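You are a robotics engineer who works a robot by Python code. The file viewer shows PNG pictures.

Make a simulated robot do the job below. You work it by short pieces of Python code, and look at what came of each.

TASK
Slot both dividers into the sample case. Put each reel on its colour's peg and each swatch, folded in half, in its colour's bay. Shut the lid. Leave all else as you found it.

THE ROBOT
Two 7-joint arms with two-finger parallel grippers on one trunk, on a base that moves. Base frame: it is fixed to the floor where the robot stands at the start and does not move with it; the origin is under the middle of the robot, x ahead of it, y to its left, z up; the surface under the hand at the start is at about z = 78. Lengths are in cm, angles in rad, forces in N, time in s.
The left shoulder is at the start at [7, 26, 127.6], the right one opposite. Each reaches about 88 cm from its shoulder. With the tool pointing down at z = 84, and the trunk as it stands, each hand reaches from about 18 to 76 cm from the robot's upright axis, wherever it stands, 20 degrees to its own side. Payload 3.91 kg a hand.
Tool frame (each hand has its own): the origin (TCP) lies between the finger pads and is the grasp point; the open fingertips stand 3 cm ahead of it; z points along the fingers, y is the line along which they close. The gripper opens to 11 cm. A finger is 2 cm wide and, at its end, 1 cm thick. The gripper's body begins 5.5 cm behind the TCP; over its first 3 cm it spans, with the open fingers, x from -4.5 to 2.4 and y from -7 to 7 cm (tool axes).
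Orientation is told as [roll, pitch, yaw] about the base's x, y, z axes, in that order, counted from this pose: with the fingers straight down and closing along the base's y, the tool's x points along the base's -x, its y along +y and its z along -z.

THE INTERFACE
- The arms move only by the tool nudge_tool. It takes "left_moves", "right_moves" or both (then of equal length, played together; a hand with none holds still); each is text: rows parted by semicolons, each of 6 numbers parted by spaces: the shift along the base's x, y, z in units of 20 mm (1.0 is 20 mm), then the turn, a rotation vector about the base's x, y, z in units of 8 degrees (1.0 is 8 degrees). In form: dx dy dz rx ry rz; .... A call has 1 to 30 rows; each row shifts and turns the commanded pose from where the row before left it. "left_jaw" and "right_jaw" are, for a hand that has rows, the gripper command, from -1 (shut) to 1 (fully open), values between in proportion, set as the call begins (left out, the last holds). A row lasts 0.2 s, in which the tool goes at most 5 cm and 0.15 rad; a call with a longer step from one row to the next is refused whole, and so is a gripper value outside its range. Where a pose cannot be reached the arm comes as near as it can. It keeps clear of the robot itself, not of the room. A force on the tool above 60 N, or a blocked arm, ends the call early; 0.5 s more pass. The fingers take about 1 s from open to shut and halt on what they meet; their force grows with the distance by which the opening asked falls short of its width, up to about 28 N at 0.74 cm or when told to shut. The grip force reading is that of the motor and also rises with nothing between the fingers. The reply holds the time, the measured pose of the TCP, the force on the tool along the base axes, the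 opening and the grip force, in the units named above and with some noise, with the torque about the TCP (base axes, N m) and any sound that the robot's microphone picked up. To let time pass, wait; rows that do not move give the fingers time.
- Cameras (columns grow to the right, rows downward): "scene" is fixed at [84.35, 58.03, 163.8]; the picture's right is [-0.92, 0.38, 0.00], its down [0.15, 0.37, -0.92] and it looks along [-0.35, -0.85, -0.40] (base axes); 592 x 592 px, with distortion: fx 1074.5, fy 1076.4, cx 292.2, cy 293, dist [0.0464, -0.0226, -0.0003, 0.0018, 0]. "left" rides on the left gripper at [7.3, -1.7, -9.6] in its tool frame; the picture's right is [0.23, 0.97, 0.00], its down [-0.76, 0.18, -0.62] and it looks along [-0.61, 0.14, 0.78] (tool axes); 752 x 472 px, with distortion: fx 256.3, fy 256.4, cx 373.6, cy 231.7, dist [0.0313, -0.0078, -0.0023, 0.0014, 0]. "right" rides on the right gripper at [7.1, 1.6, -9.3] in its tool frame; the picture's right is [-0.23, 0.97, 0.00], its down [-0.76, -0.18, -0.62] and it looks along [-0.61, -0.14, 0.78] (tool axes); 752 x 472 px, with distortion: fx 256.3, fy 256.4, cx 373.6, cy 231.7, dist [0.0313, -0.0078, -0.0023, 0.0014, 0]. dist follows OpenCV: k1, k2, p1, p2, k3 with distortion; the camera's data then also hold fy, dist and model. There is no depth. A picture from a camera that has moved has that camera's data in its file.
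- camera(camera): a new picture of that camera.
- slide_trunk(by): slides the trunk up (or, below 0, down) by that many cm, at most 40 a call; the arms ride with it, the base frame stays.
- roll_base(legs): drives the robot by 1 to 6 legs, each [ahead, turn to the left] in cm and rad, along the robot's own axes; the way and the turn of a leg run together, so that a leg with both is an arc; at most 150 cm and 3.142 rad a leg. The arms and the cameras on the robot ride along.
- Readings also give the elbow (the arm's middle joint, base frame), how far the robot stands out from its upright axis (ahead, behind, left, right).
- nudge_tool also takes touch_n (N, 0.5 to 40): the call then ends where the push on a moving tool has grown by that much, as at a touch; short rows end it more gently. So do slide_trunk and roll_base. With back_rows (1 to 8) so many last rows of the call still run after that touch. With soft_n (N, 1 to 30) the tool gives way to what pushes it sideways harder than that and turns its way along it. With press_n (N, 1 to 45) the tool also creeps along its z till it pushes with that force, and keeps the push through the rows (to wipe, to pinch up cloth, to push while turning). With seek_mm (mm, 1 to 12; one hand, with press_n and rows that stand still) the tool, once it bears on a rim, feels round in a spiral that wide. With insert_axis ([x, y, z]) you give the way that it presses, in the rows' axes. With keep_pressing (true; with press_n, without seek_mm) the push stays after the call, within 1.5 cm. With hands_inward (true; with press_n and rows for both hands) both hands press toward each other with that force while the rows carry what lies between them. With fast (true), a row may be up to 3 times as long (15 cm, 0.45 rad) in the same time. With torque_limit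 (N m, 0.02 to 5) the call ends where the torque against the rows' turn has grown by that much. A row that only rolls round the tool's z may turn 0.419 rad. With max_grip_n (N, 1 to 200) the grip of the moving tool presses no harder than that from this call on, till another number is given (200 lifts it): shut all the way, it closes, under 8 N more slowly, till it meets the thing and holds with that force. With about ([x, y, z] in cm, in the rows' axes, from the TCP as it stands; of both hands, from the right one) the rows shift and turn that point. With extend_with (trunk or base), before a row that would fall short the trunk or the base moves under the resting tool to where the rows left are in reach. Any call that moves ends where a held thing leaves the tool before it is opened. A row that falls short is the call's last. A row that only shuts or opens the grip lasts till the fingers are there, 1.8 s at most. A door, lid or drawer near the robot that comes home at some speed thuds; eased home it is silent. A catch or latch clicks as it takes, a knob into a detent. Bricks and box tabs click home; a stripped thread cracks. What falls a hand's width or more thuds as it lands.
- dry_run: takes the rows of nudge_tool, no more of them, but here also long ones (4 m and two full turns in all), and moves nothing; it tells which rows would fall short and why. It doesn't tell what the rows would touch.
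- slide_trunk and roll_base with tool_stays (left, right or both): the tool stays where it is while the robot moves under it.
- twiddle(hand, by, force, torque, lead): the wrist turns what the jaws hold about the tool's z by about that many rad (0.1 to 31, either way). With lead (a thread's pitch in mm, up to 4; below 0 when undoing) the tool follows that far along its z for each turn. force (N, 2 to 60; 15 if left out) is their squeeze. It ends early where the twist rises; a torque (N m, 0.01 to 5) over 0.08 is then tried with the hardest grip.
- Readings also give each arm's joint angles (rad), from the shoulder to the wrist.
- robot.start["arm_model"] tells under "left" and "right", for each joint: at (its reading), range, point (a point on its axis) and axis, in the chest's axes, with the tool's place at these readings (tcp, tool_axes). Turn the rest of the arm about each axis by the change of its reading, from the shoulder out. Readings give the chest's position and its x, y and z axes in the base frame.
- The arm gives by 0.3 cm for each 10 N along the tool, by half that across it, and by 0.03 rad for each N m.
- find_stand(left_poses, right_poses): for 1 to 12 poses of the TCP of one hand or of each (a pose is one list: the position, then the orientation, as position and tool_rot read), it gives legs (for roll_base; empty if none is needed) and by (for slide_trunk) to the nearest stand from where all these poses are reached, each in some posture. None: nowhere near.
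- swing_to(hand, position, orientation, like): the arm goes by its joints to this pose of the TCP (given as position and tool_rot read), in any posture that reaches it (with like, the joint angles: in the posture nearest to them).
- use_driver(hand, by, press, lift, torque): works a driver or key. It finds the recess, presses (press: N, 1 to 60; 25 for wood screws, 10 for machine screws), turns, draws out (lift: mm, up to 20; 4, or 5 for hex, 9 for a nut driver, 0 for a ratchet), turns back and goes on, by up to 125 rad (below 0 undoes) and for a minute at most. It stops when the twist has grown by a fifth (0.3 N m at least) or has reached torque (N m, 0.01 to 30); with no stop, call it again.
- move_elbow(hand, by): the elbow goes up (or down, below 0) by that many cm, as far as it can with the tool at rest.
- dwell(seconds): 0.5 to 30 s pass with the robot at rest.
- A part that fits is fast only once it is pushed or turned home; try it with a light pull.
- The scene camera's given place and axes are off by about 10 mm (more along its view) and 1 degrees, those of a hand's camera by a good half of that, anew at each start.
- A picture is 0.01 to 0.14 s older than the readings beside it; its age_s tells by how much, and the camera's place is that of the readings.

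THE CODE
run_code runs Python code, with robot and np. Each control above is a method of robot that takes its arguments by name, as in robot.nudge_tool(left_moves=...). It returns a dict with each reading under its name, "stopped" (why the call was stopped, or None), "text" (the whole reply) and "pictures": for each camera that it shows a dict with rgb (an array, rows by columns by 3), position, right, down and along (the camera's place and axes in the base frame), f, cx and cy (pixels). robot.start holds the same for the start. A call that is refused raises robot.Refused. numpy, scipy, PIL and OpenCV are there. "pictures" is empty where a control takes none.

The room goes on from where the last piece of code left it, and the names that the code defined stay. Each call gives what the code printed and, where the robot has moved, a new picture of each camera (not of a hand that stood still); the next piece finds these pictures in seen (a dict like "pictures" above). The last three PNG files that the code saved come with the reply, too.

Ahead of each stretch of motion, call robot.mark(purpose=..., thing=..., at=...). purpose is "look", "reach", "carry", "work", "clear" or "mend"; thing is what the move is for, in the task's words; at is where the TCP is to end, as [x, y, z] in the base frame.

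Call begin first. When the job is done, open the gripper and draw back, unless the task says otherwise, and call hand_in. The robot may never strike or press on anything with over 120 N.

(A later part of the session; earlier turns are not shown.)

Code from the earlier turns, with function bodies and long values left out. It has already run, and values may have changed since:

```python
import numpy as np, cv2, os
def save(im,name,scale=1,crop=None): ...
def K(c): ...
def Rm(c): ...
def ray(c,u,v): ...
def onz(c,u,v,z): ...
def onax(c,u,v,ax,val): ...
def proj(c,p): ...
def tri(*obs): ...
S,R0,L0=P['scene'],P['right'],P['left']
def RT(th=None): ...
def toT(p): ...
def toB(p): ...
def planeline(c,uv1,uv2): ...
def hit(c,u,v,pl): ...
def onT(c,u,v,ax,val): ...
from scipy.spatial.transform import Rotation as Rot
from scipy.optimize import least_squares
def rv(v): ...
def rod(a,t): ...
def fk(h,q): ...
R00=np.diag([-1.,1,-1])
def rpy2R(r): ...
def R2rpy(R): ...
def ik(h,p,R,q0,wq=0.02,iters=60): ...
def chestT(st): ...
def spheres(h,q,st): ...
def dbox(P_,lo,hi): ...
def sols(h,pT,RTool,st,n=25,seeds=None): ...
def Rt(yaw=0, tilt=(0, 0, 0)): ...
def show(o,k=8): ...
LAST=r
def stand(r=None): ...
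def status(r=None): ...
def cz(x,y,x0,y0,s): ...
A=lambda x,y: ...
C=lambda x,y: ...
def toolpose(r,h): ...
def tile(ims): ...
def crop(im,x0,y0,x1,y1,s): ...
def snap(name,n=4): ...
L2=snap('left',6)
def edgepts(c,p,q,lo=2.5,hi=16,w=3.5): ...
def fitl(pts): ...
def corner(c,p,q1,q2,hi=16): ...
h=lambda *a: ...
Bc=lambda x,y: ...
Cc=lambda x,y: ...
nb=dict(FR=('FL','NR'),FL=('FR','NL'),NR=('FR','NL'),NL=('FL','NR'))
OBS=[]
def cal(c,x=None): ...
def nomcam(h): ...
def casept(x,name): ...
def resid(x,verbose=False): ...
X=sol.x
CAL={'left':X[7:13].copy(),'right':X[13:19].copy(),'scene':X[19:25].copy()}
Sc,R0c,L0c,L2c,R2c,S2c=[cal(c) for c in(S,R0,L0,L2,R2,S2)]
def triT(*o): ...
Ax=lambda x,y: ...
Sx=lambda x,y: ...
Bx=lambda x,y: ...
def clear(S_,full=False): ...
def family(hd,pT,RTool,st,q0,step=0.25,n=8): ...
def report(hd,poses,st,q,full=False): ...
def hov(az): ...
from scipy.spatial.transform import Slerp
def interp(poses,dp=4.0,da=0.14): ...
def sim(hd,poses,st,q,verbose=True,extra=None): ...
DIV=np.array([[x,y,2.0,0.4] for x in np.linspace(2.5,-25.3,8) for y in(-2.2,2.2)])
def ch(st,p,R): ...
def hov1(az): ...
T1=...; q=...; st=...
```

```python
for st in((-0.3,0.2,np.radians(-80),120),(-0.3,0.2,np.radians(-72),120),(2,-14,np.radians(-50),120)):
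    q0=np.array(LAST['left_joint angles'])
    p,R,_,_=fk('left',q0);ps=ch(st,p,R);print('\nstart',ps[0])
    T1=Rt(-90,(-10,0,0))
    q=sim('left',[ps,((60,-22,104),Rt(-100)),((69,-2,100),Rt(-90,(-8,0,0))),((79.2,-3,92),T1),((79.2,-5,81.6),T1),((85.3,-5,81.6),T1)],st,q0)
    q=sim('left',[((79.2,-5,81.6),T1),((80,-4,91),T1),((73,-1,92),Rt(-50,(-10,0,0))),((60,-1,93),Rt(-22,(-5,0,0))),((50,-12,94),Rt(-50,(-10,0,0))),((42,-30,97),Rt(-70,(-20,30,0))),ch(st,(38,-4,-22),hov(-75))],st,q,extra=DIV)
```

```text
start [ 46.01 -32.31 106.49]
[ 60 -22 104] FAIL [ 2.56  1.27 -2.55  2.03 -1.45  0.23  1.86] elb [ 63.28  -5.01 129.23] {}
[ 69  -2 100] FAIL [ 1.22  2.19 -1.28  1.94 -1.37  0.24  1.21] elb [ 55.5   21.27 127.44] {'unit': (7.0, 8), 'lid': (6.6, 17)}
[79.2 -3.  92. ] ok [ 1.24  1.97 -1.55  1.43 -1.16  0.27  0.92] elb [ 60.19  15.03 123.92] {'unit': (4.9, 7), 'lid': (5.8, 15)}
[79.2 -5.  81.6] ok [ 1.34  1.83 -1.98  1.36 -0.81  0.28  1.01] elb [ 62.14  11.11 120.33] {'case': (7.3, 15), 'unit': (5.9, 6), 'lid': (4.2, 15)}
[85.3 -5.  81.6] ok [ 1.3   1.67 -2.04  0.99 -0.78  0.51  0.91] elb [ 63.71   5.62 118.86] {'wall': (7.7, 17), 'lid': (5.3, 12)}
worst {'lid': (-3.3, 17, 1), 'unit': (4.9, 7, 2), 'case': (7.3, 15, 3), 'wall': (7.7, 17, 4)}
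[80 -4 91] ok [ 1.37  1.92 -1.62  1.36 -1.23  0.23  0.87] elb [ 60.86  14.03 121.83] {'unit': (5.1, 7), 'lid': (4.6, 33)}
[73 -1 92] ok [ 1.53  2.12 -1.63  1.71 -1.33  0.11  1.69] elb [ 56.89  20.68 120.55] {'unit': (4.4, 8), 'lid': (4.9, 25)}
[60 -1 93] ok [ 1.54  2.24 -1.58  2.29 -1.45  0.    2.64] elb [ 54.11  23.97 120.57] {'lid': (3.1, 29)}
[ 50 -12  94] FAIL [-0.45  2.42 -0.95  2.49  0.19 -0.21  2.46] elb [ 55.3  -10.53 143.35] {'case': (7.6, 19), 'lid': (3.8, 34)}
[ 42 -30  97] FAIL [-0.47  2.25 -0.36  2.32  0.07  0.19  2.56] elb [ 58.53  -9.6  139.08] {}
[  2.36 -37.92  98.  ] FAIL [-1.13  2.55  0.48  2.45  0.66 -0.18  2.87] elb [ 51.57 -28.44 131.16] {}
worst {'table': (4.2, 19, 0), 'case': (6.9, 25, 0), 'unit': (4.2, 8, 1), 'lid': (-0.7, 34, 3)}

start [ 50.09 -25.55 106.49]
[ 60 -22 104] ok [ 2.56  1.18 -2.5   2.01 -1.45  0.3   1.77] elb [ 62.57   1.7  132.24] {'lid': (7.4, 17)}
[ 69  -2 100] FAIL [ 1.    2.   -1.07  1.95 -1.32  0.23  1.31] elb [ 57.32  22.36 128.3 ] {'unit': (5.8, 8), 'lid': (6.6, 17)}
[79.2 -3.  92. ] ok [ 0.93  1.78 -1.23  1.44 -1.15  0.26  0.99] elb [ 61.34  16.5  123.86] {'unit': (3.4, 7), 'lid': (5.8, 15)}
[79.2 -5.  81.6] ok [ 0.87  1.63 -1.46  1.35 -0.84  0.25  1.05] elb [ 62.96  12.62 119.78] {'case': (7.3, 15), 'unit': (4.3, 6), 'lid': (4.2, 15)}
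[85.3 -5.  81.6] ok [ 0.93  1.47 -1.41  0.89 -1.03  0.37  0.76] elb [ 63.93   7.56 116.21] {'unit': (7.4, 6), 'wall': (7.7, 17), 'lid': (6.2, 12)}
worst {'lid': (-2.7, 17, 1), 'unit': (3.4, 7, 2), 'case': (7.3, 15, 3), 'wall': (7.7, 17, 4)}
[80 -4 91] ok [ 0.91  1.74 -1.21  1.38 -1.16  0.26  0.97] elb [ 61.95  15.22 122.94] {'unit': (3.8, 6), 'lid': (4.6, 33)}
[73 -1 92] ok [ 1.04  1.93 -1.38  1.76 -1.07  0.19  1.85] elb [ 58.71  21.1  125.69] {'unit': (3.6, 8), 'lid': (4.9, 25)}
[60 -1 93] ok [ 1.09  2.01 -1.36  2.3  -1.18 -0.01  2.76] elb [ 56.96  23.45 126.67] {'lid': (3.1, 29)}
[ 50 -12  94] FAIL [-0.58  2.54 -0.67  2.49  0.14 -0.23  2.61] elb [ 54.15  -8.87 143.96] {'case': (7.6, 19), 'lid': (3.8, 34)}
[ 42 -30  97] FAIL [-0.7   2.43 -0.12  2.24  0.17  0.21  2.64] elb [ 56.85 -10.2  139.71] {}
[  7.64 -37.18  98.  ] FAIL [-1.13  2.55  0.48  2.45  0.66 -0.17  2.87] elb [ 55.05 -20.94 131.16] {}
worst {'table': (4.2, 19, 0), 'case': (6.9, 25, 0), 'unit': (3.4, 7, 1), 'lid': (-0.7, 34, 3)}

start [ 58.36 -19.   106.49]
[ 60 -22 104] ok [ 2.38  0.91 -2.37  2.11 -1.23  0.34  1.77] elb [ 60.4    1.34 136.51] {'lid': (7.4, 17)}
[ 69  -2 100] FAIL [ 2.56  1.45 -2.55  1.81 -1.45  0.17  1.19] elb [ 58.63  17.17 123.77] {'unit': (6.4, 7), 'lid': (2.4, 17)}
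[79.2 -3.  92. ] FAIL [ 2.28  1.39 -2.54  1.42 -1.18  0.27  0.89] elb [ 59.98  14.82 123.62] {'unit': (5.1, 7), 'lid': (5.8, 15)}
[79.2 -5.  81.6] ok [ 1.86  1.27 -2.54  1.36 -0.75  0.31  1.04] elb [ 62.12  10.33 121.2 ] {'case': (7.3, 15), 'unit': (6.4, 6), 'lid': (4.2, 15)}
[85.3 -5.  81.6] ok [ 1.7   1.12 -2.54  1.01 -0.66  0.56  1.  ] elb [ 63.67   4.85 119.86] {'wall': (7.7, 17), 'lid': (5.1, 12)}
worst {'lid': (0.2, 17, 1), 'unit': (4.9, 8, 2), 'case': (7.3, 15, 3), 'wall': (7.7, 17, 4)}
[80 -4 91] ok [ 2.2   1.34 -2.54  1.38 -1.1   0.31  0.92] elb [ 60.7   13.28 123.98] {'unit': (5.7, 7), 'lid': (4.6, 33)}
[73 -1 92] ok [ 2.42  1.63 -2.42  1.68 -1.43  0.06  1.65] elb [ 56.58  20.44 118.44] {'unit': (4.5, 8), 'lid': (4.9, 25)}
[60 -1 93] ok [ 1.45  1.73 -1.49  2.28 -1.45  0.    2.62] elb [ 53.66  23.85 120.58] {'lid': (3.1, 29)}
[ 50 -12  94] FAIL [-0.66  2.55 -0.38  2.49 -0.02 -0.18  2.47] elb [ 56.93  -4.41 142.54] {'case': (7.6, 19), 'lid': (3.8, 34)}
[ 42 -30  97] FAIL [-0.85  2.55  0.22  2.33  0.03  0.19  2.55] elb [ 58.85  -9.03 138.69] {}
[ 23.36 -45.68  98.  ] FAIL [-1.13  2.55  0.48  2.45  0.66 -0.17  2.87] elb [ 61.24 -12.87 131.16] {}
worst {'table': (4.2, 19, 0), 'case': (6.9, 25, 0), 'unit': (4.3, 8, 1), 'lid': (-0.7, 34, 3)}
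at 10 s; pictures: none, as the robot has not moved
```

```python
for st in((14,-27,np.radians(-12),127.6),(14,-27,np.radians(-12),122)):
    q0=np.array(LAST['left_joint angles'])
    p,R,_,_=fk('left',q0);ps=ch(st,p,R);print('\nstart',ps[0])
    T1=Rt(-90,(-8,0,0))
    q=sim('left',[ps,((73,-2,102),Rt(-80,(-5,0,0))),((79.2,-4,92),T1),((79.2,-5,81.6),T1),((85.3,-5,81.6),T1)],st,q0)
    q=sim('left',[((79.2,-5,81.6),T1),((81,-5,100),T1),((81,-6,116),Rt(-90,(-20,0,0))),((72,-18,118),Rt(-105,(-30,10,0))),((62,-30,112),rv([0,0,0])@hov1(-75)@rv([0,0,0.5])),((61,-34,103),hov1(-70))],st,q,extra=DIV)
    q0=np.array(LAST['right_joint angles'])
    p,R,_,_=fk('right',q0);ps=ch(st,p,R);print('right start',ps[0])
    RH=hov1(-70);pr=np.array([61,-34,103])+RH@np.array([-11.4,3.5,2.0]);print(RH.T,pr)
    q=sim('right',[ps,(pr+[0,0,7],Rt(20)),(pr,Rt(20)),((55.25,-44.5,92),Rt(0)),((55.25,-44.5,84),Rt(0)),((55.25,-28.4,92),Rt(0)),((55.25,-28.4,84),Rt(0))],st,q0)
    q=sim('right',[ps,((45,-60,113),Rt(100)),(pr+[0,0,7],Rt(200)),(pr,Rt(200)),((55.25,-44.5,92),Rt(180)),((55.25,-44.5,84),Rt(180)),((55.25,-28.4,92),Rt(180)),((55.25,-28.4,84),Rt(180))],st,q0)
```

```text
start [ 61.49   3.76 114.09]
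[ 73  -2 102] ok [ 2.05  0.76 -2.38  1.77 -0.97  0.28  1.34] elb [ 57.47  15.47 138.85] {'unit': (7.5, 7), 'lid': (6.2, 16)}
[79.2 -4.  92. ] ok [ 1.77  0.62 -2.4   1.4  -0.76  0.34  1.06] elb [ 61.66  10.11 131.58] {'unit': (6.9, 6), 'lid': (4.5, 15)}
[79.2 -5.  81.6] ok [ 1.52  0.53 -2.4   1.2  -0.62  0.31  1.03] elb [ 62.7    6.9  123.72] {'case': (7.1, 15), 'lid': (3.4, 12)}
[85.3 -5.  81.6] ok [ 1.44  0.37 -2.45  0.77 -0.62  0.59  0.96] elb [ 63.28   1.4  120.5 ] {'wall': (7.7, 17), 'lid': (4.0, 10)}
worst {'unit': (6.6, 6, 1), 'lid': (3.4, 12, 2), 'case': (7.1, 15, 2), 'wall': (7.7, 17, 3)}
[ 81  -5 100] ok [ 1.9   0.6  -2.36  1.38 -0.9   0.45  1.04] elb [ 61.1    9.53 135.99] {'unit': (7.7, 6), 'lid': (3.6, 15)}
[ 81  -6 116] ok [ 2.16  0.67 -2.29  1.37 -1.01  0.73  1.  ] elb [ 57.17  12.49 143.27] {'unit': (7.8, 8), 'lid': (3.2, 23)}
[ 72 -18 118] ok [ 2.12  0.69 -2.06  1.68 -0.88  0.73  1.16] elb [ 57.41  12.76 142.52] {'lid': (1.4, 20)}
[ 62 -30 112] ok [ 1.28  0.87 -1.89  2.25  0.43 -0.21 -0.99] elb [ 56.64  18.11 119.07] {'lid': (5.9, 18)}
[ 61 -34 103] ok [ 1.02  0.69 -1.89  2.1   0.61 -0.25 -0.72] elb [ 56.22  12.9  110.54] {'lid': (5.5, 18)}
worst {'table': (4.9, 19, 0), 'case': (7.0, 25, 0), 'unit': (7.3, 6, 0), 'lid': (0.7, 20, 2)}
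right start [ 41.98 -83.72 112.77]
[[ 0.94  0.34  0.  ]
 [ 0.    0.    1.  ]
 [ 0.34 -0.94  0.  ]] [ 50.97 -39.78 106.5 ]
[ 50.97 -39.78 113.5 ] FAIL [-1.13  2.55  1.54  2.41 -1.18  0.33  2.98] elb [ 40.85 -78.36 141.59] {}
[ 50.97 -39.78 106.5 ] FAIL [-1.13  2.55  1.35  2.45 -1.06  0.17  2.98] elb [ 41.05 -78.47 141.02] {}
[ 55.25 -44.5   92.  ] FAIL [-1.13  2.55  0.85  2.29 -0.75 -0.05  2.98] elb [ 41.15 -79.07 139.64] {}
[ 55.25 -44.5   84.  ] FAIL [-1.13  2.55  0.85  2.17 -0.8   0.13  2.98] elb [ 41.15 -79.08 139.62] {}
[ 55.25 -28.4   92.  ] FAIL [-1.13  2.55  1.02  2.22 -0.73  0.2   2.98] elb [ 41.19 -78.81 140.1 ] {}
[ 55.25 -28.4   84.  ] FAIL [-1.13  2.55  0.93  2.21 -0.69  0.16  2.98] elb [ 41.18 -78.95 139.84] {}
worst {}
[ 45 -60 113] ok [-0.69  2.55  0.81  2.44 -0.93  0.33  1.29] elb [ 33.19 -77.44 151.49] {}
[ 50.97 -39.78 113.5 ] FAIL [-1.13  2.55  1.51  2.36 -1.18  0.33 -0.26] elb [ 40.89 -78.37 141.5 ] {}
[ 50.97 -39.78 106.5 ] FAIL [-1.13  2.55  1.28  2.38 -1.02  0.18 -0.31] elb [ 41.1  -78.52 140.84] {}
[ 55.25 -44.5   92.  ] FAIL [-1.13  2.55  0.8   2.26 -0.69 -0.04 -0.27] elb [ 41.13 -79.16 139.51] {}
[ 55.25 -44.5   84.  ] FAIL [-1.13  2.55  0.76  2.34 -0.73 -0.24 -0.3 ] elb [ 41.11 -79.22 139.41] {}
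[ 55.25 -28.4   92.  ] FAIL [-1.13  2.55  1.05  2.45 -0.78 -0.25 -0.15] elb [ 41.18 -78.78 140.18] {}
[ 55.25 -28.4   84.  ] FAIL [-1.13  2.55  0.97  2.47 -0.78 -0.24 -0.11] elb [ 41.18 -78.89 139.94] {}
worst {}

start [ 61.49   3.76 108.49]
[ 73  -2 102] ok [ 2.17  0.76 -2.36  1.78 -1.05  0.37  1.34] elb [ 55.99  15.73 136.38] {'lid': (6.2, 16)}
[79.2 -4.  92. ] ok [ 1.89  0.64 -2.39  1.46 -0.84  0.38  1.07] elb [ 60.71  10.99 129.65] {'unit': (7.0, 6), 'lid': (4.5, 15)}
[79.2 -5.  81.6] ok [ 1.65  0.57 -2.39  1.32 -0.7   0.31  1.06] elb [ 62.43   8.52 122.42] {'case': (7.1, 15), 'unit': (7.5, 6), 'lid': (3.5, 12)}
[85.3 -5.  81.6] ok [ 1.58  0.43 -2.43  0.94 -0.7   0.55  0.96] elb [ 63.61   3.44 119.93] {'wall': (7.7, 17), 'lid': (4.4, 12)}
worst {'lid': (3.5, 12, 2), 'unit': (6.9, 6, 2), 'case': (7.1, 15, 2), 'wall': (7.7, 17, 3)}
[ 81  -5 100] ok [ 2.01  0.59 -2.36  1.4  -0.97  0.52  1.04] elb [ 60.01   9.67 133.89] {'lid': (3.6, 15)}
[ 81  -6 116] ok [ 2.26  0.61 -2.33  1.3  -1.08  0.84  0.96] elb [ 56.12  11.05 140.76] {'lid': (3.2, 23)}
[ 72 -18 118] ok [ 2.21  0.66 -2.03  1.62 -0.95  0.84  1.15] elb [ 56.21  12.12 139.76] {'lid': (1.4, 20)}
[ 62 -30 112] ok [ 1.41  0.9  -1.83  2.33  0.32 -0.29 -0.85] elb [ 56.95  18.78 116.94] {'lid': (5.9, 18)}
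[ 61 -34 103] ok [ 1.12  0.72 -1.84  2.22  0.54 -0.37 -0.66] elb [ 57.42  13.58 108.01] {'lid': (5.5, 18)}
worst {'table': (4.9, 19, 0), 'case': (7.0, 25, 0), 'unit': (7.2, 6, 0), 'lid': (0.7, 20, 2)}
right start [ 41.98 -83.72 107.17]
[[ 0.94  0.34  0.  ]
 [ 0.    0.    1.  ]
 [ 0.34 -0.94  0.  ]] [ 50.97 -39.78 106.5 ]
[ 50.97 -39.78 113.5 ] FAIL [-1.13  2.55  1.78  2.31 -1.45  0.52  2.85] elb [ 40.49 -78.34 136.65] {}
[ 50.97 -39.78 106.5 ] FAIL [-1.13  2.55  1.5   2.42 -1.16  0.29  2.98] elb [ 40.9  -78.37 135.87] {}
[ 55.25 -44.5   92.  ] FAIL [-1.13  2.55  0.97  2.28 -0.85  0.03  2.98] elb [ 41.18 -78.88 134.36] {}
[ 55.25 -44.5   84.  ] FAIL [-1.13  2.55  0.88  2.23 -0.8   0.05  2.98] elb [ 41.16 -79.02 134.12] {}
[ 55.25 -28.4   92.  ] FAIL [-1.13  2.55  1.03  2.32 -0.7   0.03  2.98] elb [ 41.19 -78.8  134.52] {}
[ 55.25 -28.4   84.  ] FAIL [-1.13  2.55  0.98  2.23 -0.69  0.16  2.98] elb [ 41.18 -78.88 134.37] {}
worst {}
[ 45 -60 113] ok [-0.52  2.55  0.82  2.39 -0.93  0.52  1.26] elb [ 29.11 -76.57 149.2 ] {}
[ 50.97 -39.78 113.5 ] FAIL [-0.98  2.55  1.59  2.23 -1.25  0.51 -0.1 ] elb [ 38.39 -77.83 140.45] {}
[ 50.97 -39.78 106.5 ] FAIL [-1.13  2.55  1.47  2.37 -1.15  0.3  -0.26] elb [ 40.94 -78.39 135.77] {}
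[ 55.25 -44.5   92.  ] FAIL [-1.13  2.55  0.96  2.26 -0.83  0.03 -0.2 ] elb [ 41.18 -78.91 134.31] {}
[ 55.25 -44.5   84.  ] FAIL [-1.13  2.55  0.88  2.4  -0.83 -0.27 -0.21] elb [ 41.16 -79.03 134.11] {}
[ 55.25 -28.4   92.  ] FAIL [-1.13  2.55  1.2   2.49 -0.9  -0.23  0.04] elb [ 41.14 -78.6  135.  ] {}
[ 55.25 -28.4   84.  ] FAIL [-1.13  2.55  1.03  2.47 -0.79 -0.26 -0.12] elb [ 41.19 -78.81 134.51] {}
worst {}
at 10 s; pictures: none, as the robot has not moved
```

```python
st=(14,-27,np.radians(-12),125)
for yaw,j7 in((0,2.5),(180,-0.6)):
    Rc,tc=chestT(st);pw=np.array([50,-58,115.])
    qw,ok=ik('right',Rc.T@(pw-tc),Rc.T@Rt(yaw+20),[2.5,0.4,-2.2,2.1,-1.1,0.4,j7]);print(yaw,ok,qw)
    q=sim('right',[(pw,Rt(yaw+20)),(pr+[0,0,7],Rt(yaw+20)),(pr,Rt(yaw+20)),((55.25,-44.5,92),Rt(yaw)),((55.25,-44.5,84),Rt(yaw)),((55.25,-28.4,92),Rt(yaw)),((55.25,-28.4,84),Rt(yaw))],st,qw)
    q0=np.array(LAST['right_joint angles'])
    for t in np.linspace(0,1,6):
        p,R,pts,_=fk('right',q0+(qw-q0)*t);print('   ',p,R[:,2],pts[3])
```

```text
0 True [ 2.44  0.54 -2.18  2.24 -1.04  0.5   2.62]
[ 50.97 -39.78 113.5 ] FAIL [ 2.    0.16 -1.53  2.09 -1.45  0.42  2.98] elb [ 48.43 -63.78 140.94] {}
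[ 50.97 -39.78 106.5 ] FAIL [ 1.84  0.14 -1.59  2.11 -1.45  0.25  2.98] elb [ 50.72 -63.63 135.02] {}
[ 55.25 -44.5   92.  ] FAIL [ 1.49  0.24 -1.7   1.88 -1.45 -0.11  2.98] elb [ 50.7  -67.45 121.58] {}
[ 55.25 -44.5   84.  ] ok [ 1.35  0.22 -1.78  1.76 -1.35 -0.26  2.9 ] elb [ 50.08 -66.56 116.13] {'case': (5.1, 15)}
[ 55.25 -28.4   92.  ] FAIL [ 1.47 -0.19 -1.69  1.48 -1.45 -0.05  2.98] elb [ 53.08 -51.4  120.9 ] {}
[ 55.25 -28.4   84.  ] FAIL [ 1.28 -0.19 -1.71  1.43 -1.45 -0.27  2.98] elb [ 51.65 -51.15 114.  ] {'case': (5.0, 15)}
worst {'case': (5.0, 15, 5)}
    [ 39.16 -49.67 -14.83] [ 0.  0. -1.] [ 17.24 -57.68  18.22]
    [ 35.25 -49.63 -18.91] [ 0.12  0.31 -0.94] [  8.38 -62.91   8.73]
    [ 38.06 -38.78 -22.01] [ 0.11  0.61 -0.78] [ 12.14 -63.54  -2.02]
    [ 40.75 -25.57 -19.3 ] [-0.07  0.69 -0.72] [ 24.   -59.76  -3.26]
    [ 40.53 -18.92 -15.38] [-0.17  0.46 -0.87] [ 32.95 -52.54   7.84]
    [ 41.66 -22.84 -10.  ] [ 0. -0. -1.] [ 30.18 -43.21  24.63]
180 True [ 2.44  0.54 -2.19  2.24 -1.04  0.5  -0.52]
[ 50.97 -39.78 113.5 ] ok [ 2.33  0.11 -1.96  2.12 -0.91  0.49 -0.1 ] elb [ 42.81 -60.83 150.36] {}
[ 50.97 -39.78 106.5 ] ok [ 2.19  0.05 -2.04  2.15 -0.89  0.3  -0.07] elb [ 46.54 -59.72 145.95] {}
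[ 55.25 -44.5   92.  ] ok [ 1.86  0.07 -2.27  1.96 -0.85  0.04  0.01] elb [ 51.42 -61.96 133.95] {'lid': (7.4, 18)}
[ 55.25 -44.5   84.  ] ok [ 1.68  0.04 -2.35  1.83 -0.8  -0.07 -0.06] elb [ 52.66 -60.94 127.15] {'case': (5.1, 17), 'lid': (6.0, 18)}
[ 55.25 -28.4   92.  ] ok [ 1.81 -0.29 -2.12  1.68 -0.94  0.16  0.18] elb [ 52.31 -47.96 131.75] {'lid': (7.4, 18)}
[ 55.25 -28.4   84.  ] ok [ 1.64 -0.34 -2.25  1.56 -0.88  0.07  0.12] elb [ 52.69 -46.64 125.35] {'case': (5.1, 17), 'lid': (6.0, 18)}
worst {'lid': (6.0, 18, 3), 'case': (5.1, 17, 3)}
    [ 39.16 -49.67 -14.83] [ 0.  0. -1.] [ 17.24 -57.68  18.22]
    [ 35.25 -49.62 -18.92] [ 0.12  0.31 -0.94] [  8.38 -62.91   8.72]
    [ 38.07 -38.76 -22.01] [ 0.11  0.61 -0.78] [ 12.15 -63.54  -2.02]
    [ 40.76 -25.54 -19.29] [-0.07  0.69 -0.72] [ 24.02 -59.75  -3.25]
    [ 40.53 -18.9  -15.38] [-0.17  0.46 -0.87] [ 32.95 -52.53   7.86]
    [ 41.66 -22.84 -10.  ] [ 0.  0. -1.] [ 30.16 -43.19  24.66]
at 10 s; pictures: none, as the robot has not moved
```

```python
def go_swing(hd,pT,RTool,like):
    global LAST
    LAST=robot.swing_to(hand=hd,position=list(map(float,toB(pT))),orientation=list(map(float,R2rpy(RT()@RTool))),like=list(map(float,like)));return LAST
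stN=(15.5,-26.1,np.radians(-9),127.57);st=stand()
Rc,tc=chestT(stN);pc=Rc.T@(np.array([52,-56,114.])-tc);Rcs=Rc.T@Rt(200)
qw,ok=ik('right',pc,Rcs,[2.44,0.54,-2.19,2.24,-1.04,0.5,-0.52]);print(qw,ok,pc)
p,R=ch(st,pc,Rcs);print(p)
robot.mark(purpose="reach",thing="first divider",at=list(toB((52,-56,114))))
go_swing('right',p,R,qw);status()
robot.mark(purpose="reach",thing="first divider",at=list(toB((61.5,6,114))))
LAST=robot.roll_base(legs=[[0,float(np.radians(-90)-stand()[2])],[18.5,0],[0,float(np.radians(81))],[8.3,0]]);status()
```

```text
[ 2.38  0.56 -2.21  2.3  -1.02  0.39 -0.45] True [ 40.73 -23.82 -13.57]
[ 22.44 -51.03 114.  ]
t 15.8 stopped None stand [  7.48  -6.52 -40.96 127.56]
left T [ 63.88  -2.56 113.99] z [-0. -0. -1.] y [ 0.99  0.14 -0.  ] F [-0.04  0.09  0.1 ] w 11.0 g 0.1 
    q [ 2.5   0.98 -2.36  2.22 -1.31  0.39  1.95] elb [ 61.37  21.18 144.5 ] (3.7, 'unit', 6)
right T [ 22.41 -51.07 113.99] z [ 0.  0. -1.] y [-0.21 -0.98 -0.  ] F [-0.04  0.09 -0.2 ] w 11.0 g 0.1 
    q [ 2.37  0.57 -2.2   2.31 -1.03  0.39 -0.44] elb [  2.1  -60.65 150.  ] (39.1, 'case', 15)
t 24.4 stopped None stand [ 15.24 -26.5   -9.59 127.56]
left T [ 61.4    6.24 114.07] z [-0. -0. -1.] y [ 0.77  0.63 -0.  ] F [1.02 0.7  0.6 ] w 11.0 g 0.1 
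    q [ 2.5   0.98 -2.36  2.22 -1.31  0.39  1.95] elb [ 47.04  25.19 144.5 ] (8.5, 'unit', 17)
right T [ 51.28 -56.76 114.08] z [-0.  0. -1.] y [ 0.33 -0.94 -0.  ] F [-0.76  0.03  0.3 ] w 11.0 g 0.0 
    q [ 2.37  0.57 -2.19  2.31 -1.03  0.39 -0.44] elb [ 39.13 -75.56 149.99] (15.3, 'wshelf', 18)
at 24 s; pictures: scene, right, left
```

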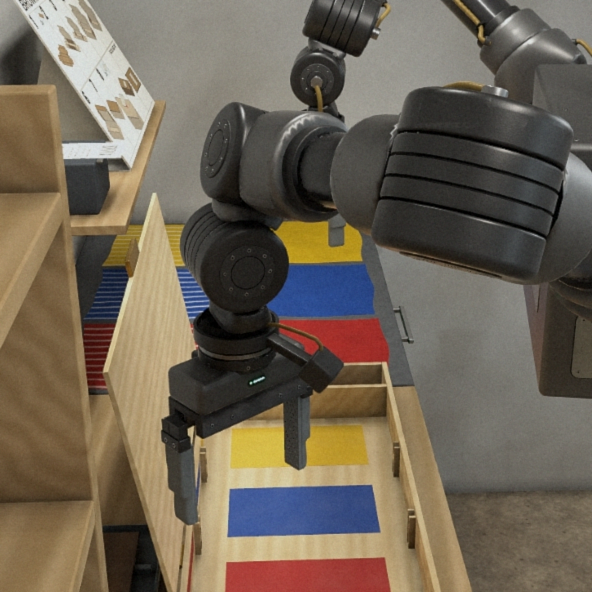

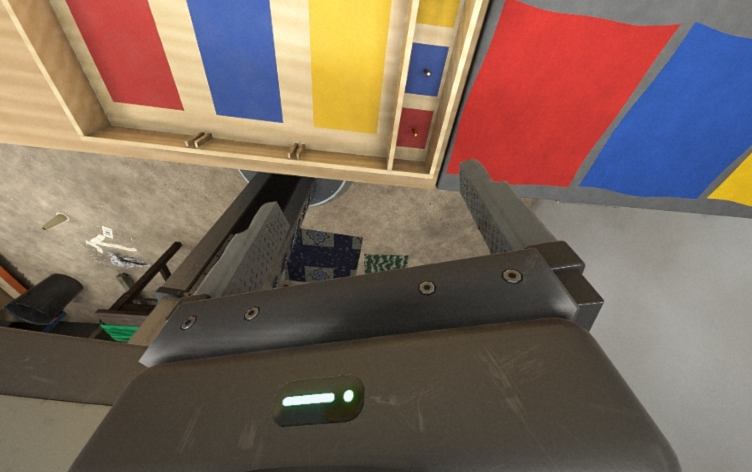

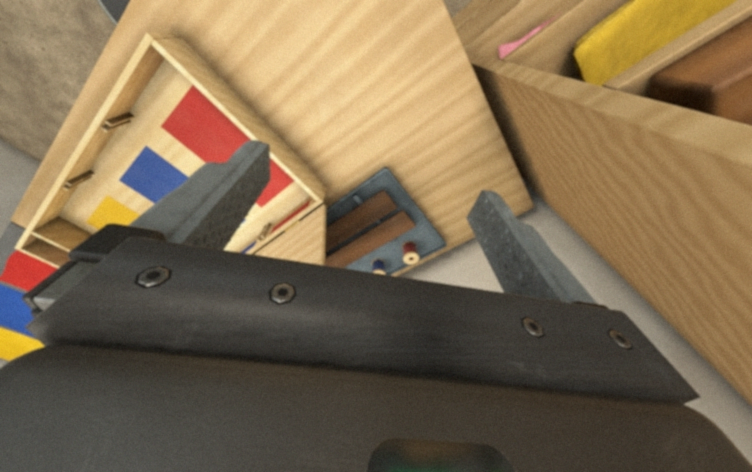

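```python
def pic(n):
    c=snap(n,3);return c
L3=pic('left');R3=pic('right');S3=pic('scene')
q3=[(R3,'r','FL NL NR'),(R3,'b','NL NR'),(R3,'y','NL NR'),(L3,'r','NL NR FL'),(L3,'b','NL NR')]
def autoobs(lst,add=True):
    for c,col,use in lst:
        cc=cal(c);q={k:proj(cc,casept(X,col+k))[0] for k in nb}
        for k in use.split():
            if not(5<q[k][0]<747 and 5<q[k][1]<467):continue
            p=corner(c,q[k],q[nb[k][0]],q[nb[k][1]],12);print(c['name'],col+k,p,p-q[k])
            if add:OBS.append((c,col+k,p))
autoobs([(R3,'r','NL NR'),(R3,'b','NL NR'),(R3,'y','NL NR'),(L3,'r','NL NR'),(L3,'b','NL NR')])
print('torso bottom corner',onT(Sc,540,397,1,-14),onT(Sc,540,397,1,-10),onT(Sc,537,66,1,-12))
def pose(hd,r=None):
    r=r or LAST;return toT(r[hd+'_position']),RT().T@rpy2R(r[hd+'_tool_rot'])
def smooth(poses,v=4.0,w=0.13,rad=4.0,nmin=1,n=None,ease=True):
    # rounded polyline through poses, sampled with eased speed
    d=[(np.array(poses[0][0],float),poses[0][1])]+interp(poses,0.25,0.008)
    Pp=np.array([x[0] for x in d]);Q=Rot.from_matrix(np.array([x[1] for x in d])).as_quat()
    for i in range(1,len(Q)):
        if Q[i]@Q[i-1]<0:Q[i]*=-1
    k=int(rad/0.25)
    if k>0 and len(poses)>2:
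        def sm(Z):
            O=Z.copy()
            for i in range(len(Z)):
                m=min(k,i,len(Z)-1-i);O[i]=Z[i-m:i+m+1].mean(0)
            return O
        Pp=sm(Pp);Q=sm(Q)
    Rr=Rot.from_quat(Q)
    ds=np.maximum(np.linalg.norm(np.diff(Pp,axis=0),axis=1)/v,(Rr[1:]*Rr[:-1].inv()).magnitude()/w)+1e-9
    s=np.r_[0,np.cumsum(ds)];T=s[-1]
    if n is None:n=max(nmin,int(np.ceil(T+(1.2 if ease and T>1.5 else 0))))
    wt=np.ones(n)
    if ease and n>=3:wt[0]=0.5;wt[-1]=0.45
    if ease and n>=7:wt[1]=0.9;wt[-2]=0.85
    u=np.clip(np.cumsum(wt)/wt.sum()*T,0,T);sl=Slerp(s,Rr)
    return [(np.array([np.interp(x,s,Pp[:,j]) for j in range(3)]),sl(x).as_matrix()) for x in u]
def rows(start,seq):
    out=[];p0,Ra=start
    for p,Rb in seq:
        d=toB(p-p0)/2;w=toB(Rot.from_matrix(Rb@Ra.T).as_rotvec())/np.radians(8)
        out.append(' '.join('%.4f'%x for x in np.r_[d,w]));p0,Ra=p,Rb
    return out
def jaw(wd): return float(np.clip(wd/5.5-1,-1,1))
def move(hd,poses,wd=None,v=4.0,w=0.13,rad=4.0,nmin=1,hold=0,dry=False,quiet=False,**kw):
    global LAST
    s0=pose(hd);seq=smooth([s0]+list(poses),v,w,rad,nmin);rs=rows(s0,seq)+['0 0 0 0 0 0']*hold
    if dry:
        for i in range(0,1): print(len(rs),robot.dry_run(**{hd+'_moves':';'.join(rs[:30])})['text'])
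        return
    for i in range(0,len(rs),30):
        a={hd+'_moves':';'.join(rs[i:i+30])}
        if wd is not None and i==0:a[hd+'_jaw']=jaw(wd)
        LAST=robot.nudge_tool(**a,**kw)
        if LAST['stopped']:break
    if not quiet:brief(hd)
    return LAST
def brief(hd):
    r=LAST;p,R=pose(hd)
    extra=[l for l in r['text'].split('\n') if not l.startswith(('t:','left_','right_','trunk tr','robot x','stands out','chest '))]
    print(hd,'t',r['t'],'stop',r['stopped'],'T',p,'z',R[:,2].round(3).tolist(),'y',R[:,1].round(3).tolist(),'F',toT(r[hd+'_ft_force']),'M',toT(r[hd+'_torque']),'w',r[hd+'_grip_width'],'g',r[hd+'_grasp_force'],'\n   q',np.array(r[hd+'_joint angles']),'elb',toT(r[hd+'_elbow']),'zc',r['chest position'][2],clear(spheres(hd,r[hd+'_joint angles'],stand()),True),extra)
def mark(purpose,thing,pT): robot.mark(purpose=purpose,thing=thing,at=[round(float(x),1) for x in toB(pT)])
move('left',[((73,-1,103),Rt(-80,(-5,0,0))),((79.2,-3.5,92),Rt(-90,(-8,0,0))),((79.2,-4.5,86),Rt(-90,(-8,0,0)))],dry=True)
```

```text
right rNL [112.94 101.2 ] [2.01 4.02]
right rNR [183.83 109.97] [1.44 3.58]
right bNL [216.08 114.34] [0.81 3.73]
right bNR [282.55 122.39] [0.25 3.32]
right yNL [313.11 126.19] [0.   3.34]
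right yNR [375.62 133.62] [-0.72  3.32]
left rNL [195.21  78.87] [ 0.35 -1.5 ]
left rNR [160.32 126.  ] [ 0.55 -0.65]
left bNL [145.53 145.14] [ 0.27 -0.44]
left bNR [118.49 179.8 ] [ 0.21 -0.74]
torso bottom corner [ 30.69 -14.   107.61] [ 31.83 -10.   109.9 ] [ 34.23 -12.   142.87]
11 every row is in reach
at 24 s; pictures: scene
```

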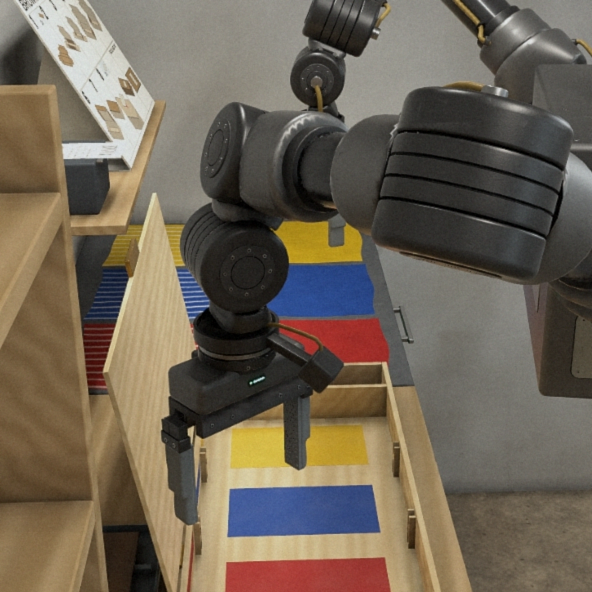

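```python
def refit(verbose=False):
    global X,CAL,Sc
    sol=least_squares(resid,X,loss='soft_l1');X=sol.x
    rr=resid(X,verbose);print('case',X[:7],'yaw',np.degrees(X[2]).round(2),'rms',np.sqrt(np.mean(rr[:2*len(OBS)]**2)).round(2));print(X[7:].reshape(3,6)*[1,1,1,57.3,57.3,57.3])
    CAL={'left':X[7:13].copy(),'right':X[13:19].copy(),'scene':X[19:25].copy()};Sc=cal(S)
refit(True)
L2c=cal(L2)
for n,p in dict(d1a=(402,245),d1b=(557,310),d2a=(605,310),d2b=(757,372),d1far=(170,680),d2far=(312,1003),d2f2=(252,880)).items(): print(n,onT(L2c,*A(*p),2,79.9))
```

```text
scene yFR [-0.13  0.12]
scene yNR [ 0.22 -0.12]
scene yNL [0.21 0.24]
scene yFL [-0.1   0.04]
scene bFR [-0.06  0.07]
scene bNR [ 0.23 -0.14]
scene bNL [-0.2  -0.09]
scene bFL [-0.11 -0.15]
scene rFR [ 0.03 -0.09]
scene rNR [-0.1   0.13]
right yFR [-0.19  0.1 ]
right yFL [-0.05  0.38]
right bFR [-0.03  0.1 ]
right bFL [-0.01  0.23]
right bNR [ 0.12 -0.27]
right bNL [-0.06 -0.05]
right rFR [0.08 0.13]
right rNR [0.3  0.07]
right rNL [-0.    0.35]
left rFR [ 0.3  -0.42]
left bFL [ 0.94 -0.28]
left rFR [-0.21 -0.11]
left bFL [ 0.02 -0.34]
left bFR [ 0.31 -0.12]
right yFR [ 0.33 -0.4 ]
right yFL [ 0.   -0.09]
right bFR [-0.27 -0.23]
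right rNL [-0.15 -0.5 ]
right rNR [-0.12 -0.08]
right bNL [ 0.15 -0.26]
right bNR [0.21 0.13]
right yNL [0.13 0.09]
right yNR [0.4 0.1]
left rNL [-0.43  1.02]
left rNR [-0.58  0.18]
left bNL [-0.22 -0.09]
left bNR [-0.1   0.18]
left (1, -5.5, 3) [-0.02 -0.5 ]
left (-1, -5.5, 3) [0.28 1.93]
left (1, 5.5, 3) [ 0.53 -1.14]
left (-1, 5.5, 3) [-0.83  0.65]
right (1, -5.5, 3) [-0.18 -0.24]
right (-1, -5.5, 3) [0.36 1.11]
right (1, 5.5, 3) [-0.31 -0.56]
right (-1, 5.5, 3) [-0.3   0.19]
case [ 55.02 -36.48  -0.01  78.4   19.95  10.92  16.08] yaw -0.29 rms 0.37
[[-0.15  0.42  0.83  0.1  -0.04  0.63]
 [ 0.61  0.23 -1.31  0.55 -0.64  0.03]
 [-0.51 -0.06 -0.71 -0.25 -0.41  0.84]]
d1a [76.67 -3.24 79.9 ]
d1b [81.51 -3.25 79.9 ]
d2a [82.74 -2.81 79.9 ]
d2b [87.72 -2.78 79.9 ]
d1far [ 76.59 -17.29  79.9 ]
d2far [ 87.63 -28.06  79.9 ]
d2f2 [ 82.8 -23.6  79.9]
at 24 s; pictures: none, as the robot has not moved
```

```python
T1=Rt(-90,(-8,0,0))
mark("reach","first divider",(79.25,-5.3,85))
move('left',[((73,-1,103),Rt(-80,(-5,0,0))),((79.25,-4,92),T1),((79.25,-5.3,85),T1)],wd=5.7)
L4=pic('left');save(L4['rgb'],'a.png',4,(220,40,560,290))
```

```text
left t 27.0 stop None T [79.39 -5.37 84.83] z [0.001, -0.138, -0.99] y [1.0, 0.004, 0.0] F [-0.06 -0.13  0.4 ] M [ 0.02 -0.02  0.  ] w 5.68 g 0.0 
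   q [ 1.51  0.55 -2.16  1.25 -0.85  0.22  0.95] elb [ 62.64   9.58 124.  ] zc 127.65 {'unit': (6.5, 6), 'lid': (3.4, 12)} ["left joints allow a turn about the tool's z of: [4.189, -2.443]"]
at 27 s; pictures: scene, left, a.png
```

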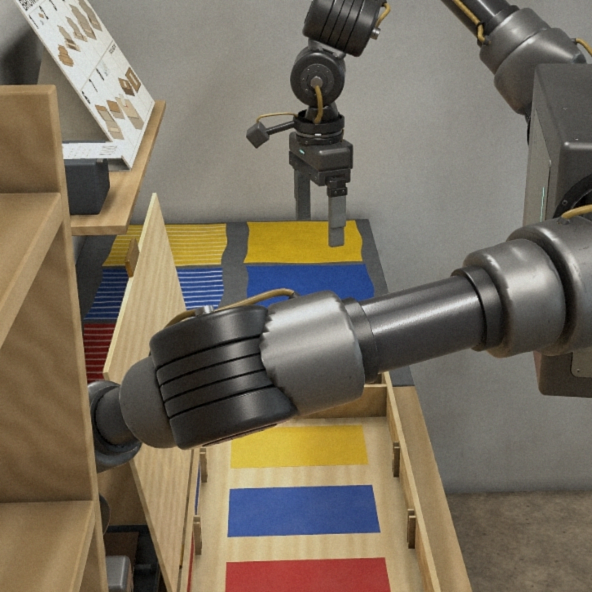

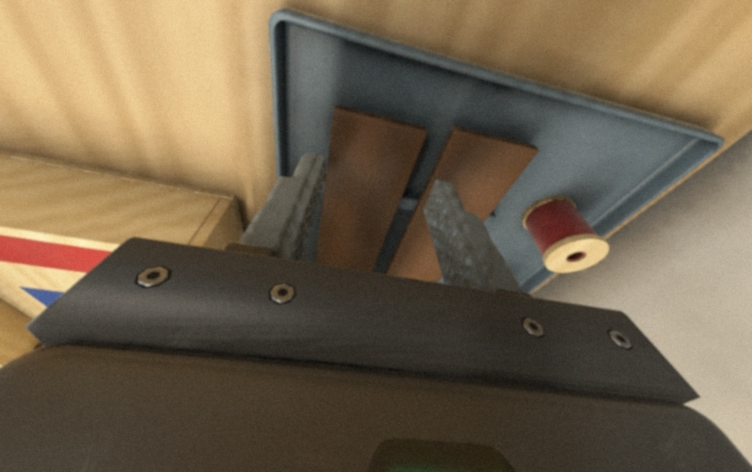

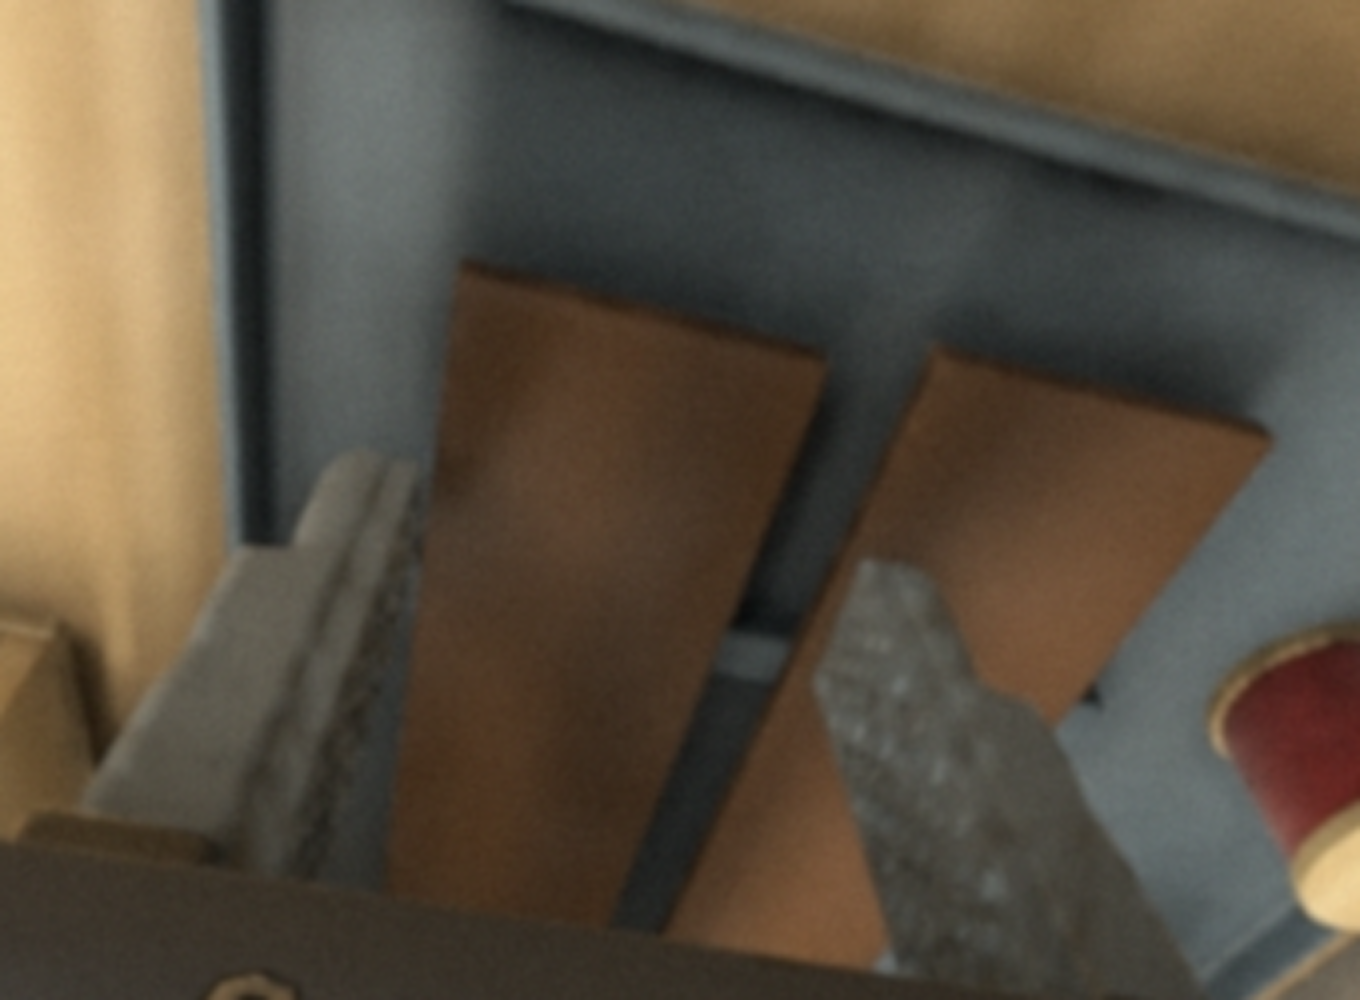

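```python
L4c=cal(L4);D=lambda x,y:cz(x,y,220,40,4)
for n,p,p2 in [('d1a',(458,278),(402,250)),('d1b',(825,370),(557,314)),('d2a',(935,362),(605,314)),('d2b',(1270,440),(757,376))]:
    print(n,triT((L4c,*D(*p)),(L2c,*A(*p2))),onT(L4c,*D(*p),2,79.8))
for p in [(420,590),(388,885),(728,625),(613,925),(668,932),(800,645),(1062,728)]: print(p,onT(L4c,*D(*p),2,79.8))
print('batten',onT(L4c,*D(760,635),2,79.3),onT(L4c,*D(745,678),2,79.3))
p,R=pose('left');wd=LAST['left_grip_width']
for x in(1,-1):
  for y in(-wd/2,wd/2,wd/2+1): 
    P_=p+R@[x,y,3];print(x,y,P_,(proj(L4c,toB(P_))[0]-[220,40]+.5)*4)
print('reel red top',triT((L4c,575.5,255.5),(L2c,*A(827,626))))
print('tray',triT((L4c,277,13),(L2c,*A(357,88))))
```

```text
d1a (array([76.76, -3.31, 79.71]), [0.08, 0.08]) [76.73 -3.19 79.8 ]
d1b (array([81.66, -3.36, 79.6 ]), [0.05, 0.05]) [81.57 -3.24 79.8 ]
d2a (array([83.06, -2.98, 79.38]), [0.01, 0.01]) [82.91 -2.82 79.8 ]
d2b (array([88.06, -2.95, 79.44]), [0.02, 0.02]) [87.77 -2.82 79.8 ]
(420, 590) [76.67 -8.05 79.8 ]
(388, 885) [ 76.68 -15.94  79.8 ]
(728, 625) [81.6  -7.55 79.8 ]
(613, 925) [ 81.63 -16.15  79.8 ]
(668, 932) [ 82.88 -16.1   79.8 ]
(800, 645) [82.86 -7.67 79.8 ]
(1062, 728) [87.94 -8.35 79.8 ]
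batten [82.33 -8.   79.3 ] [82.38 -8.97 79.3 ]
1 -2.84 [76.55 -4.8  81.72] [408.94 471.11]
1 2.84 [82.23 -4.78 81.72] [846.88 562.23]
1 3.84 [83.23 -4.77 81.72] [918.92 576.86]
-1 -2.84 [76.56 -6.78 82.  ] [394.79 611.82]
-1 2.84 [82.24 -6.76 82.  ] [796.38 687.45]
-1 3.84 [83.24 -6.75 82.  ] [862.78 699.77]
reel red top (array([93.25, -7.88, 82.13]), [0.03, 0.03])
tray (array([73.92, -0.4 , 78.94]), [0.1, 0.1])
at 27 s; pictures: none, as the robot has not moved
```

```python
print(onT(L4c,*D(862,560),2,81.72),onT(L4c,*D(815,685),2,82.0),onT(L4c,*D(932,572),2,81.72),onT(L4c,*D(416,465),2,81.72))
def rel(hd,ds,**kw):
    p,R=pose(hd);return move(hd,[(p+np.array(d,float),R) for d in ds],**kw)
mark("reach","first divider",(78.8,-5.3,81.6))
rel('left',[(-0.57,0,-1.0),(-0.57,0,-3.25)],v=0.8,rad=0.5,touch_n=6)
L5=pic('left');save(L5['rgb'],'a.png',4,(220,40,560,290))
```

```text
[82.41 -4.71 81.72] [82.48 -6.66 82.  ] [83.37 -4.67 81.72] [76.63 -4.7  81.72]
left t 29.0 stop None T [78.83 -5.32 81.68] z [-0.0, -0.138, -0.99] y [1.0, -0.003, 0.0] F [-0.13  0.06  0.2 ] M [ 0.01 -0.02  0.01] w 5.68 g 0.0 
   q [ 1.45  0.53 -2.16  1.2  -0.81  0.2   0.92] elb [ 62.5   9.1 121.7] zc 127.65 {'case': (6.8, 15), 'unit': (7.0, 6), 'lid': (3.5, 12)} ["left joints allow a turn about the tool's z of: [4.189, -2.443]"]
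at 29 s; pictures: scene, left, a.png
```

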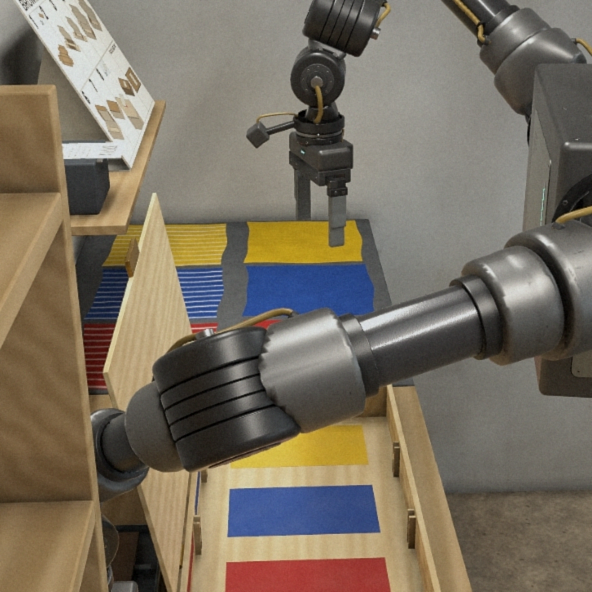

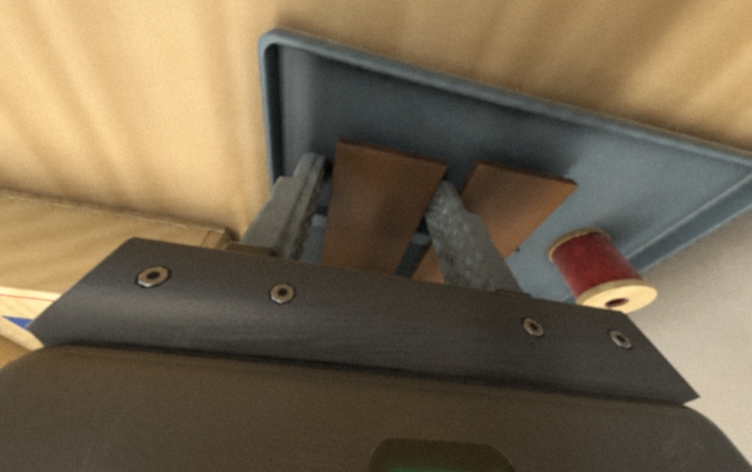

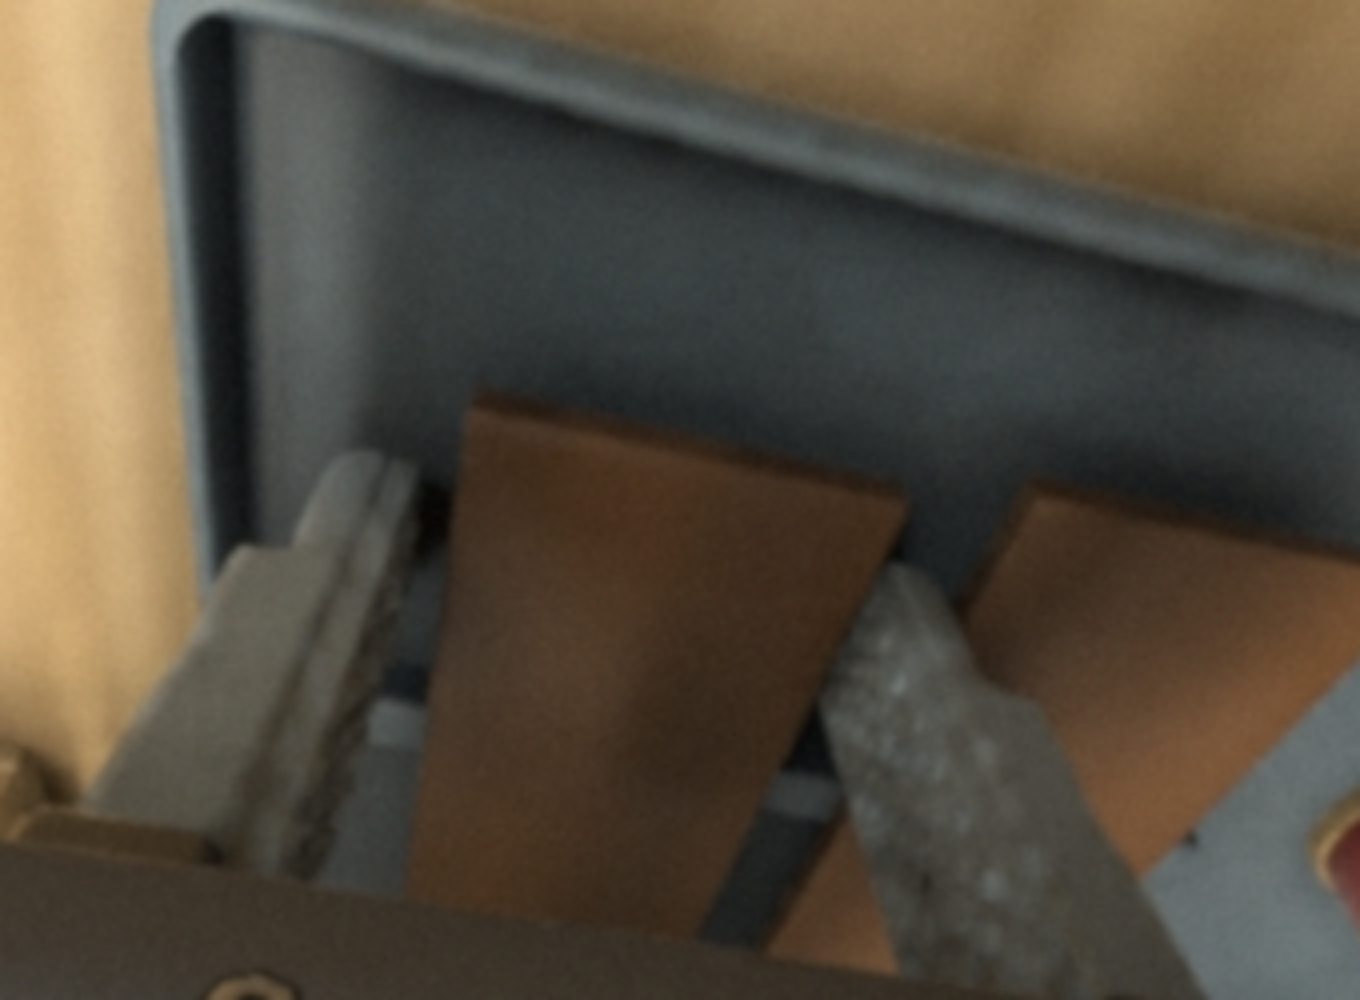

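```python
def grip(hd,wd,n=1,**kw):
    global LAST
    LAST=robot.nudge_tool(**{hd+'_moves':';'.join(['0 0 0 0 0 0']*n),hd+'_jaw':jaw(wd)},**kw);brief(hd)
L5c=cal(L5)
for n,p,p2 in [('d1a',(458,278),(472,410)),('d1b',(825,370),(906,505)),('d2a',(935,362),(1035,500))]:
    print(n,triT((L4c,*D(*p)),(L5c,*D(*p2))))
grip('left',0)
G1=pose('left')
mark("carry","first divider",(62,-34,103))
rel('left',[(0.3,0,3),(1.5,0,9)],v=2.5)
L6=pic('left');save(L6['rgb'],'a.png',4,(220,40,560,290))
```

```text
d1a (array([76.7, -3.4, 79.3]), [0.01, 0.01])
d1b (array([81.67, -3.35, 79.48]), [0.03, 0.03])
d2a (array([82.97, -2.87, 79.65]), [0.01, 0.01])
left t 29.9 stop None T [78.85 -5.33 81.66] z [-0.001, -0.138, -0.99] y [1.0, -0.005, 0.0] F [-0.35  0.08  1.3 ] M [-0.01 -0.06  0.  ] w 4.9 g 28.0 
   q [ 1.45  0.53 -2.16  1.2  -0.81  0.2   0.92] elb [ 62.54   9.01 121.7 ] zc 127.65 {'case': (6.8, 15), 'unit': (7.1, 6), 'lid': (3.5, 12)} ["left joints allow a turn about the tool's z of: [4.189, -2.443]"]
left t 31.4 stop None T [80.35 -5.27 90.71] z [-0.002, -0.136, -0.991] y [1.0, -0.003, -0.002] F [ 0.13 -0.06 -0.5 ] M [0.08 0.02 0.  ] w 4.9 g 28.1 
   q [ 1.63  0.57 -2.15  1.3  -0.94  0.27  0.96] elb [ 62.58  10.31 127.8 ] zc 127.52 {'unit': (6.0, 6), 'lid': (3.6, 15)} ["left joints allow a turn about the tool's z of: [4.189, -2.269]"]
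at 31 s; pictures: scene, left, a.png
```

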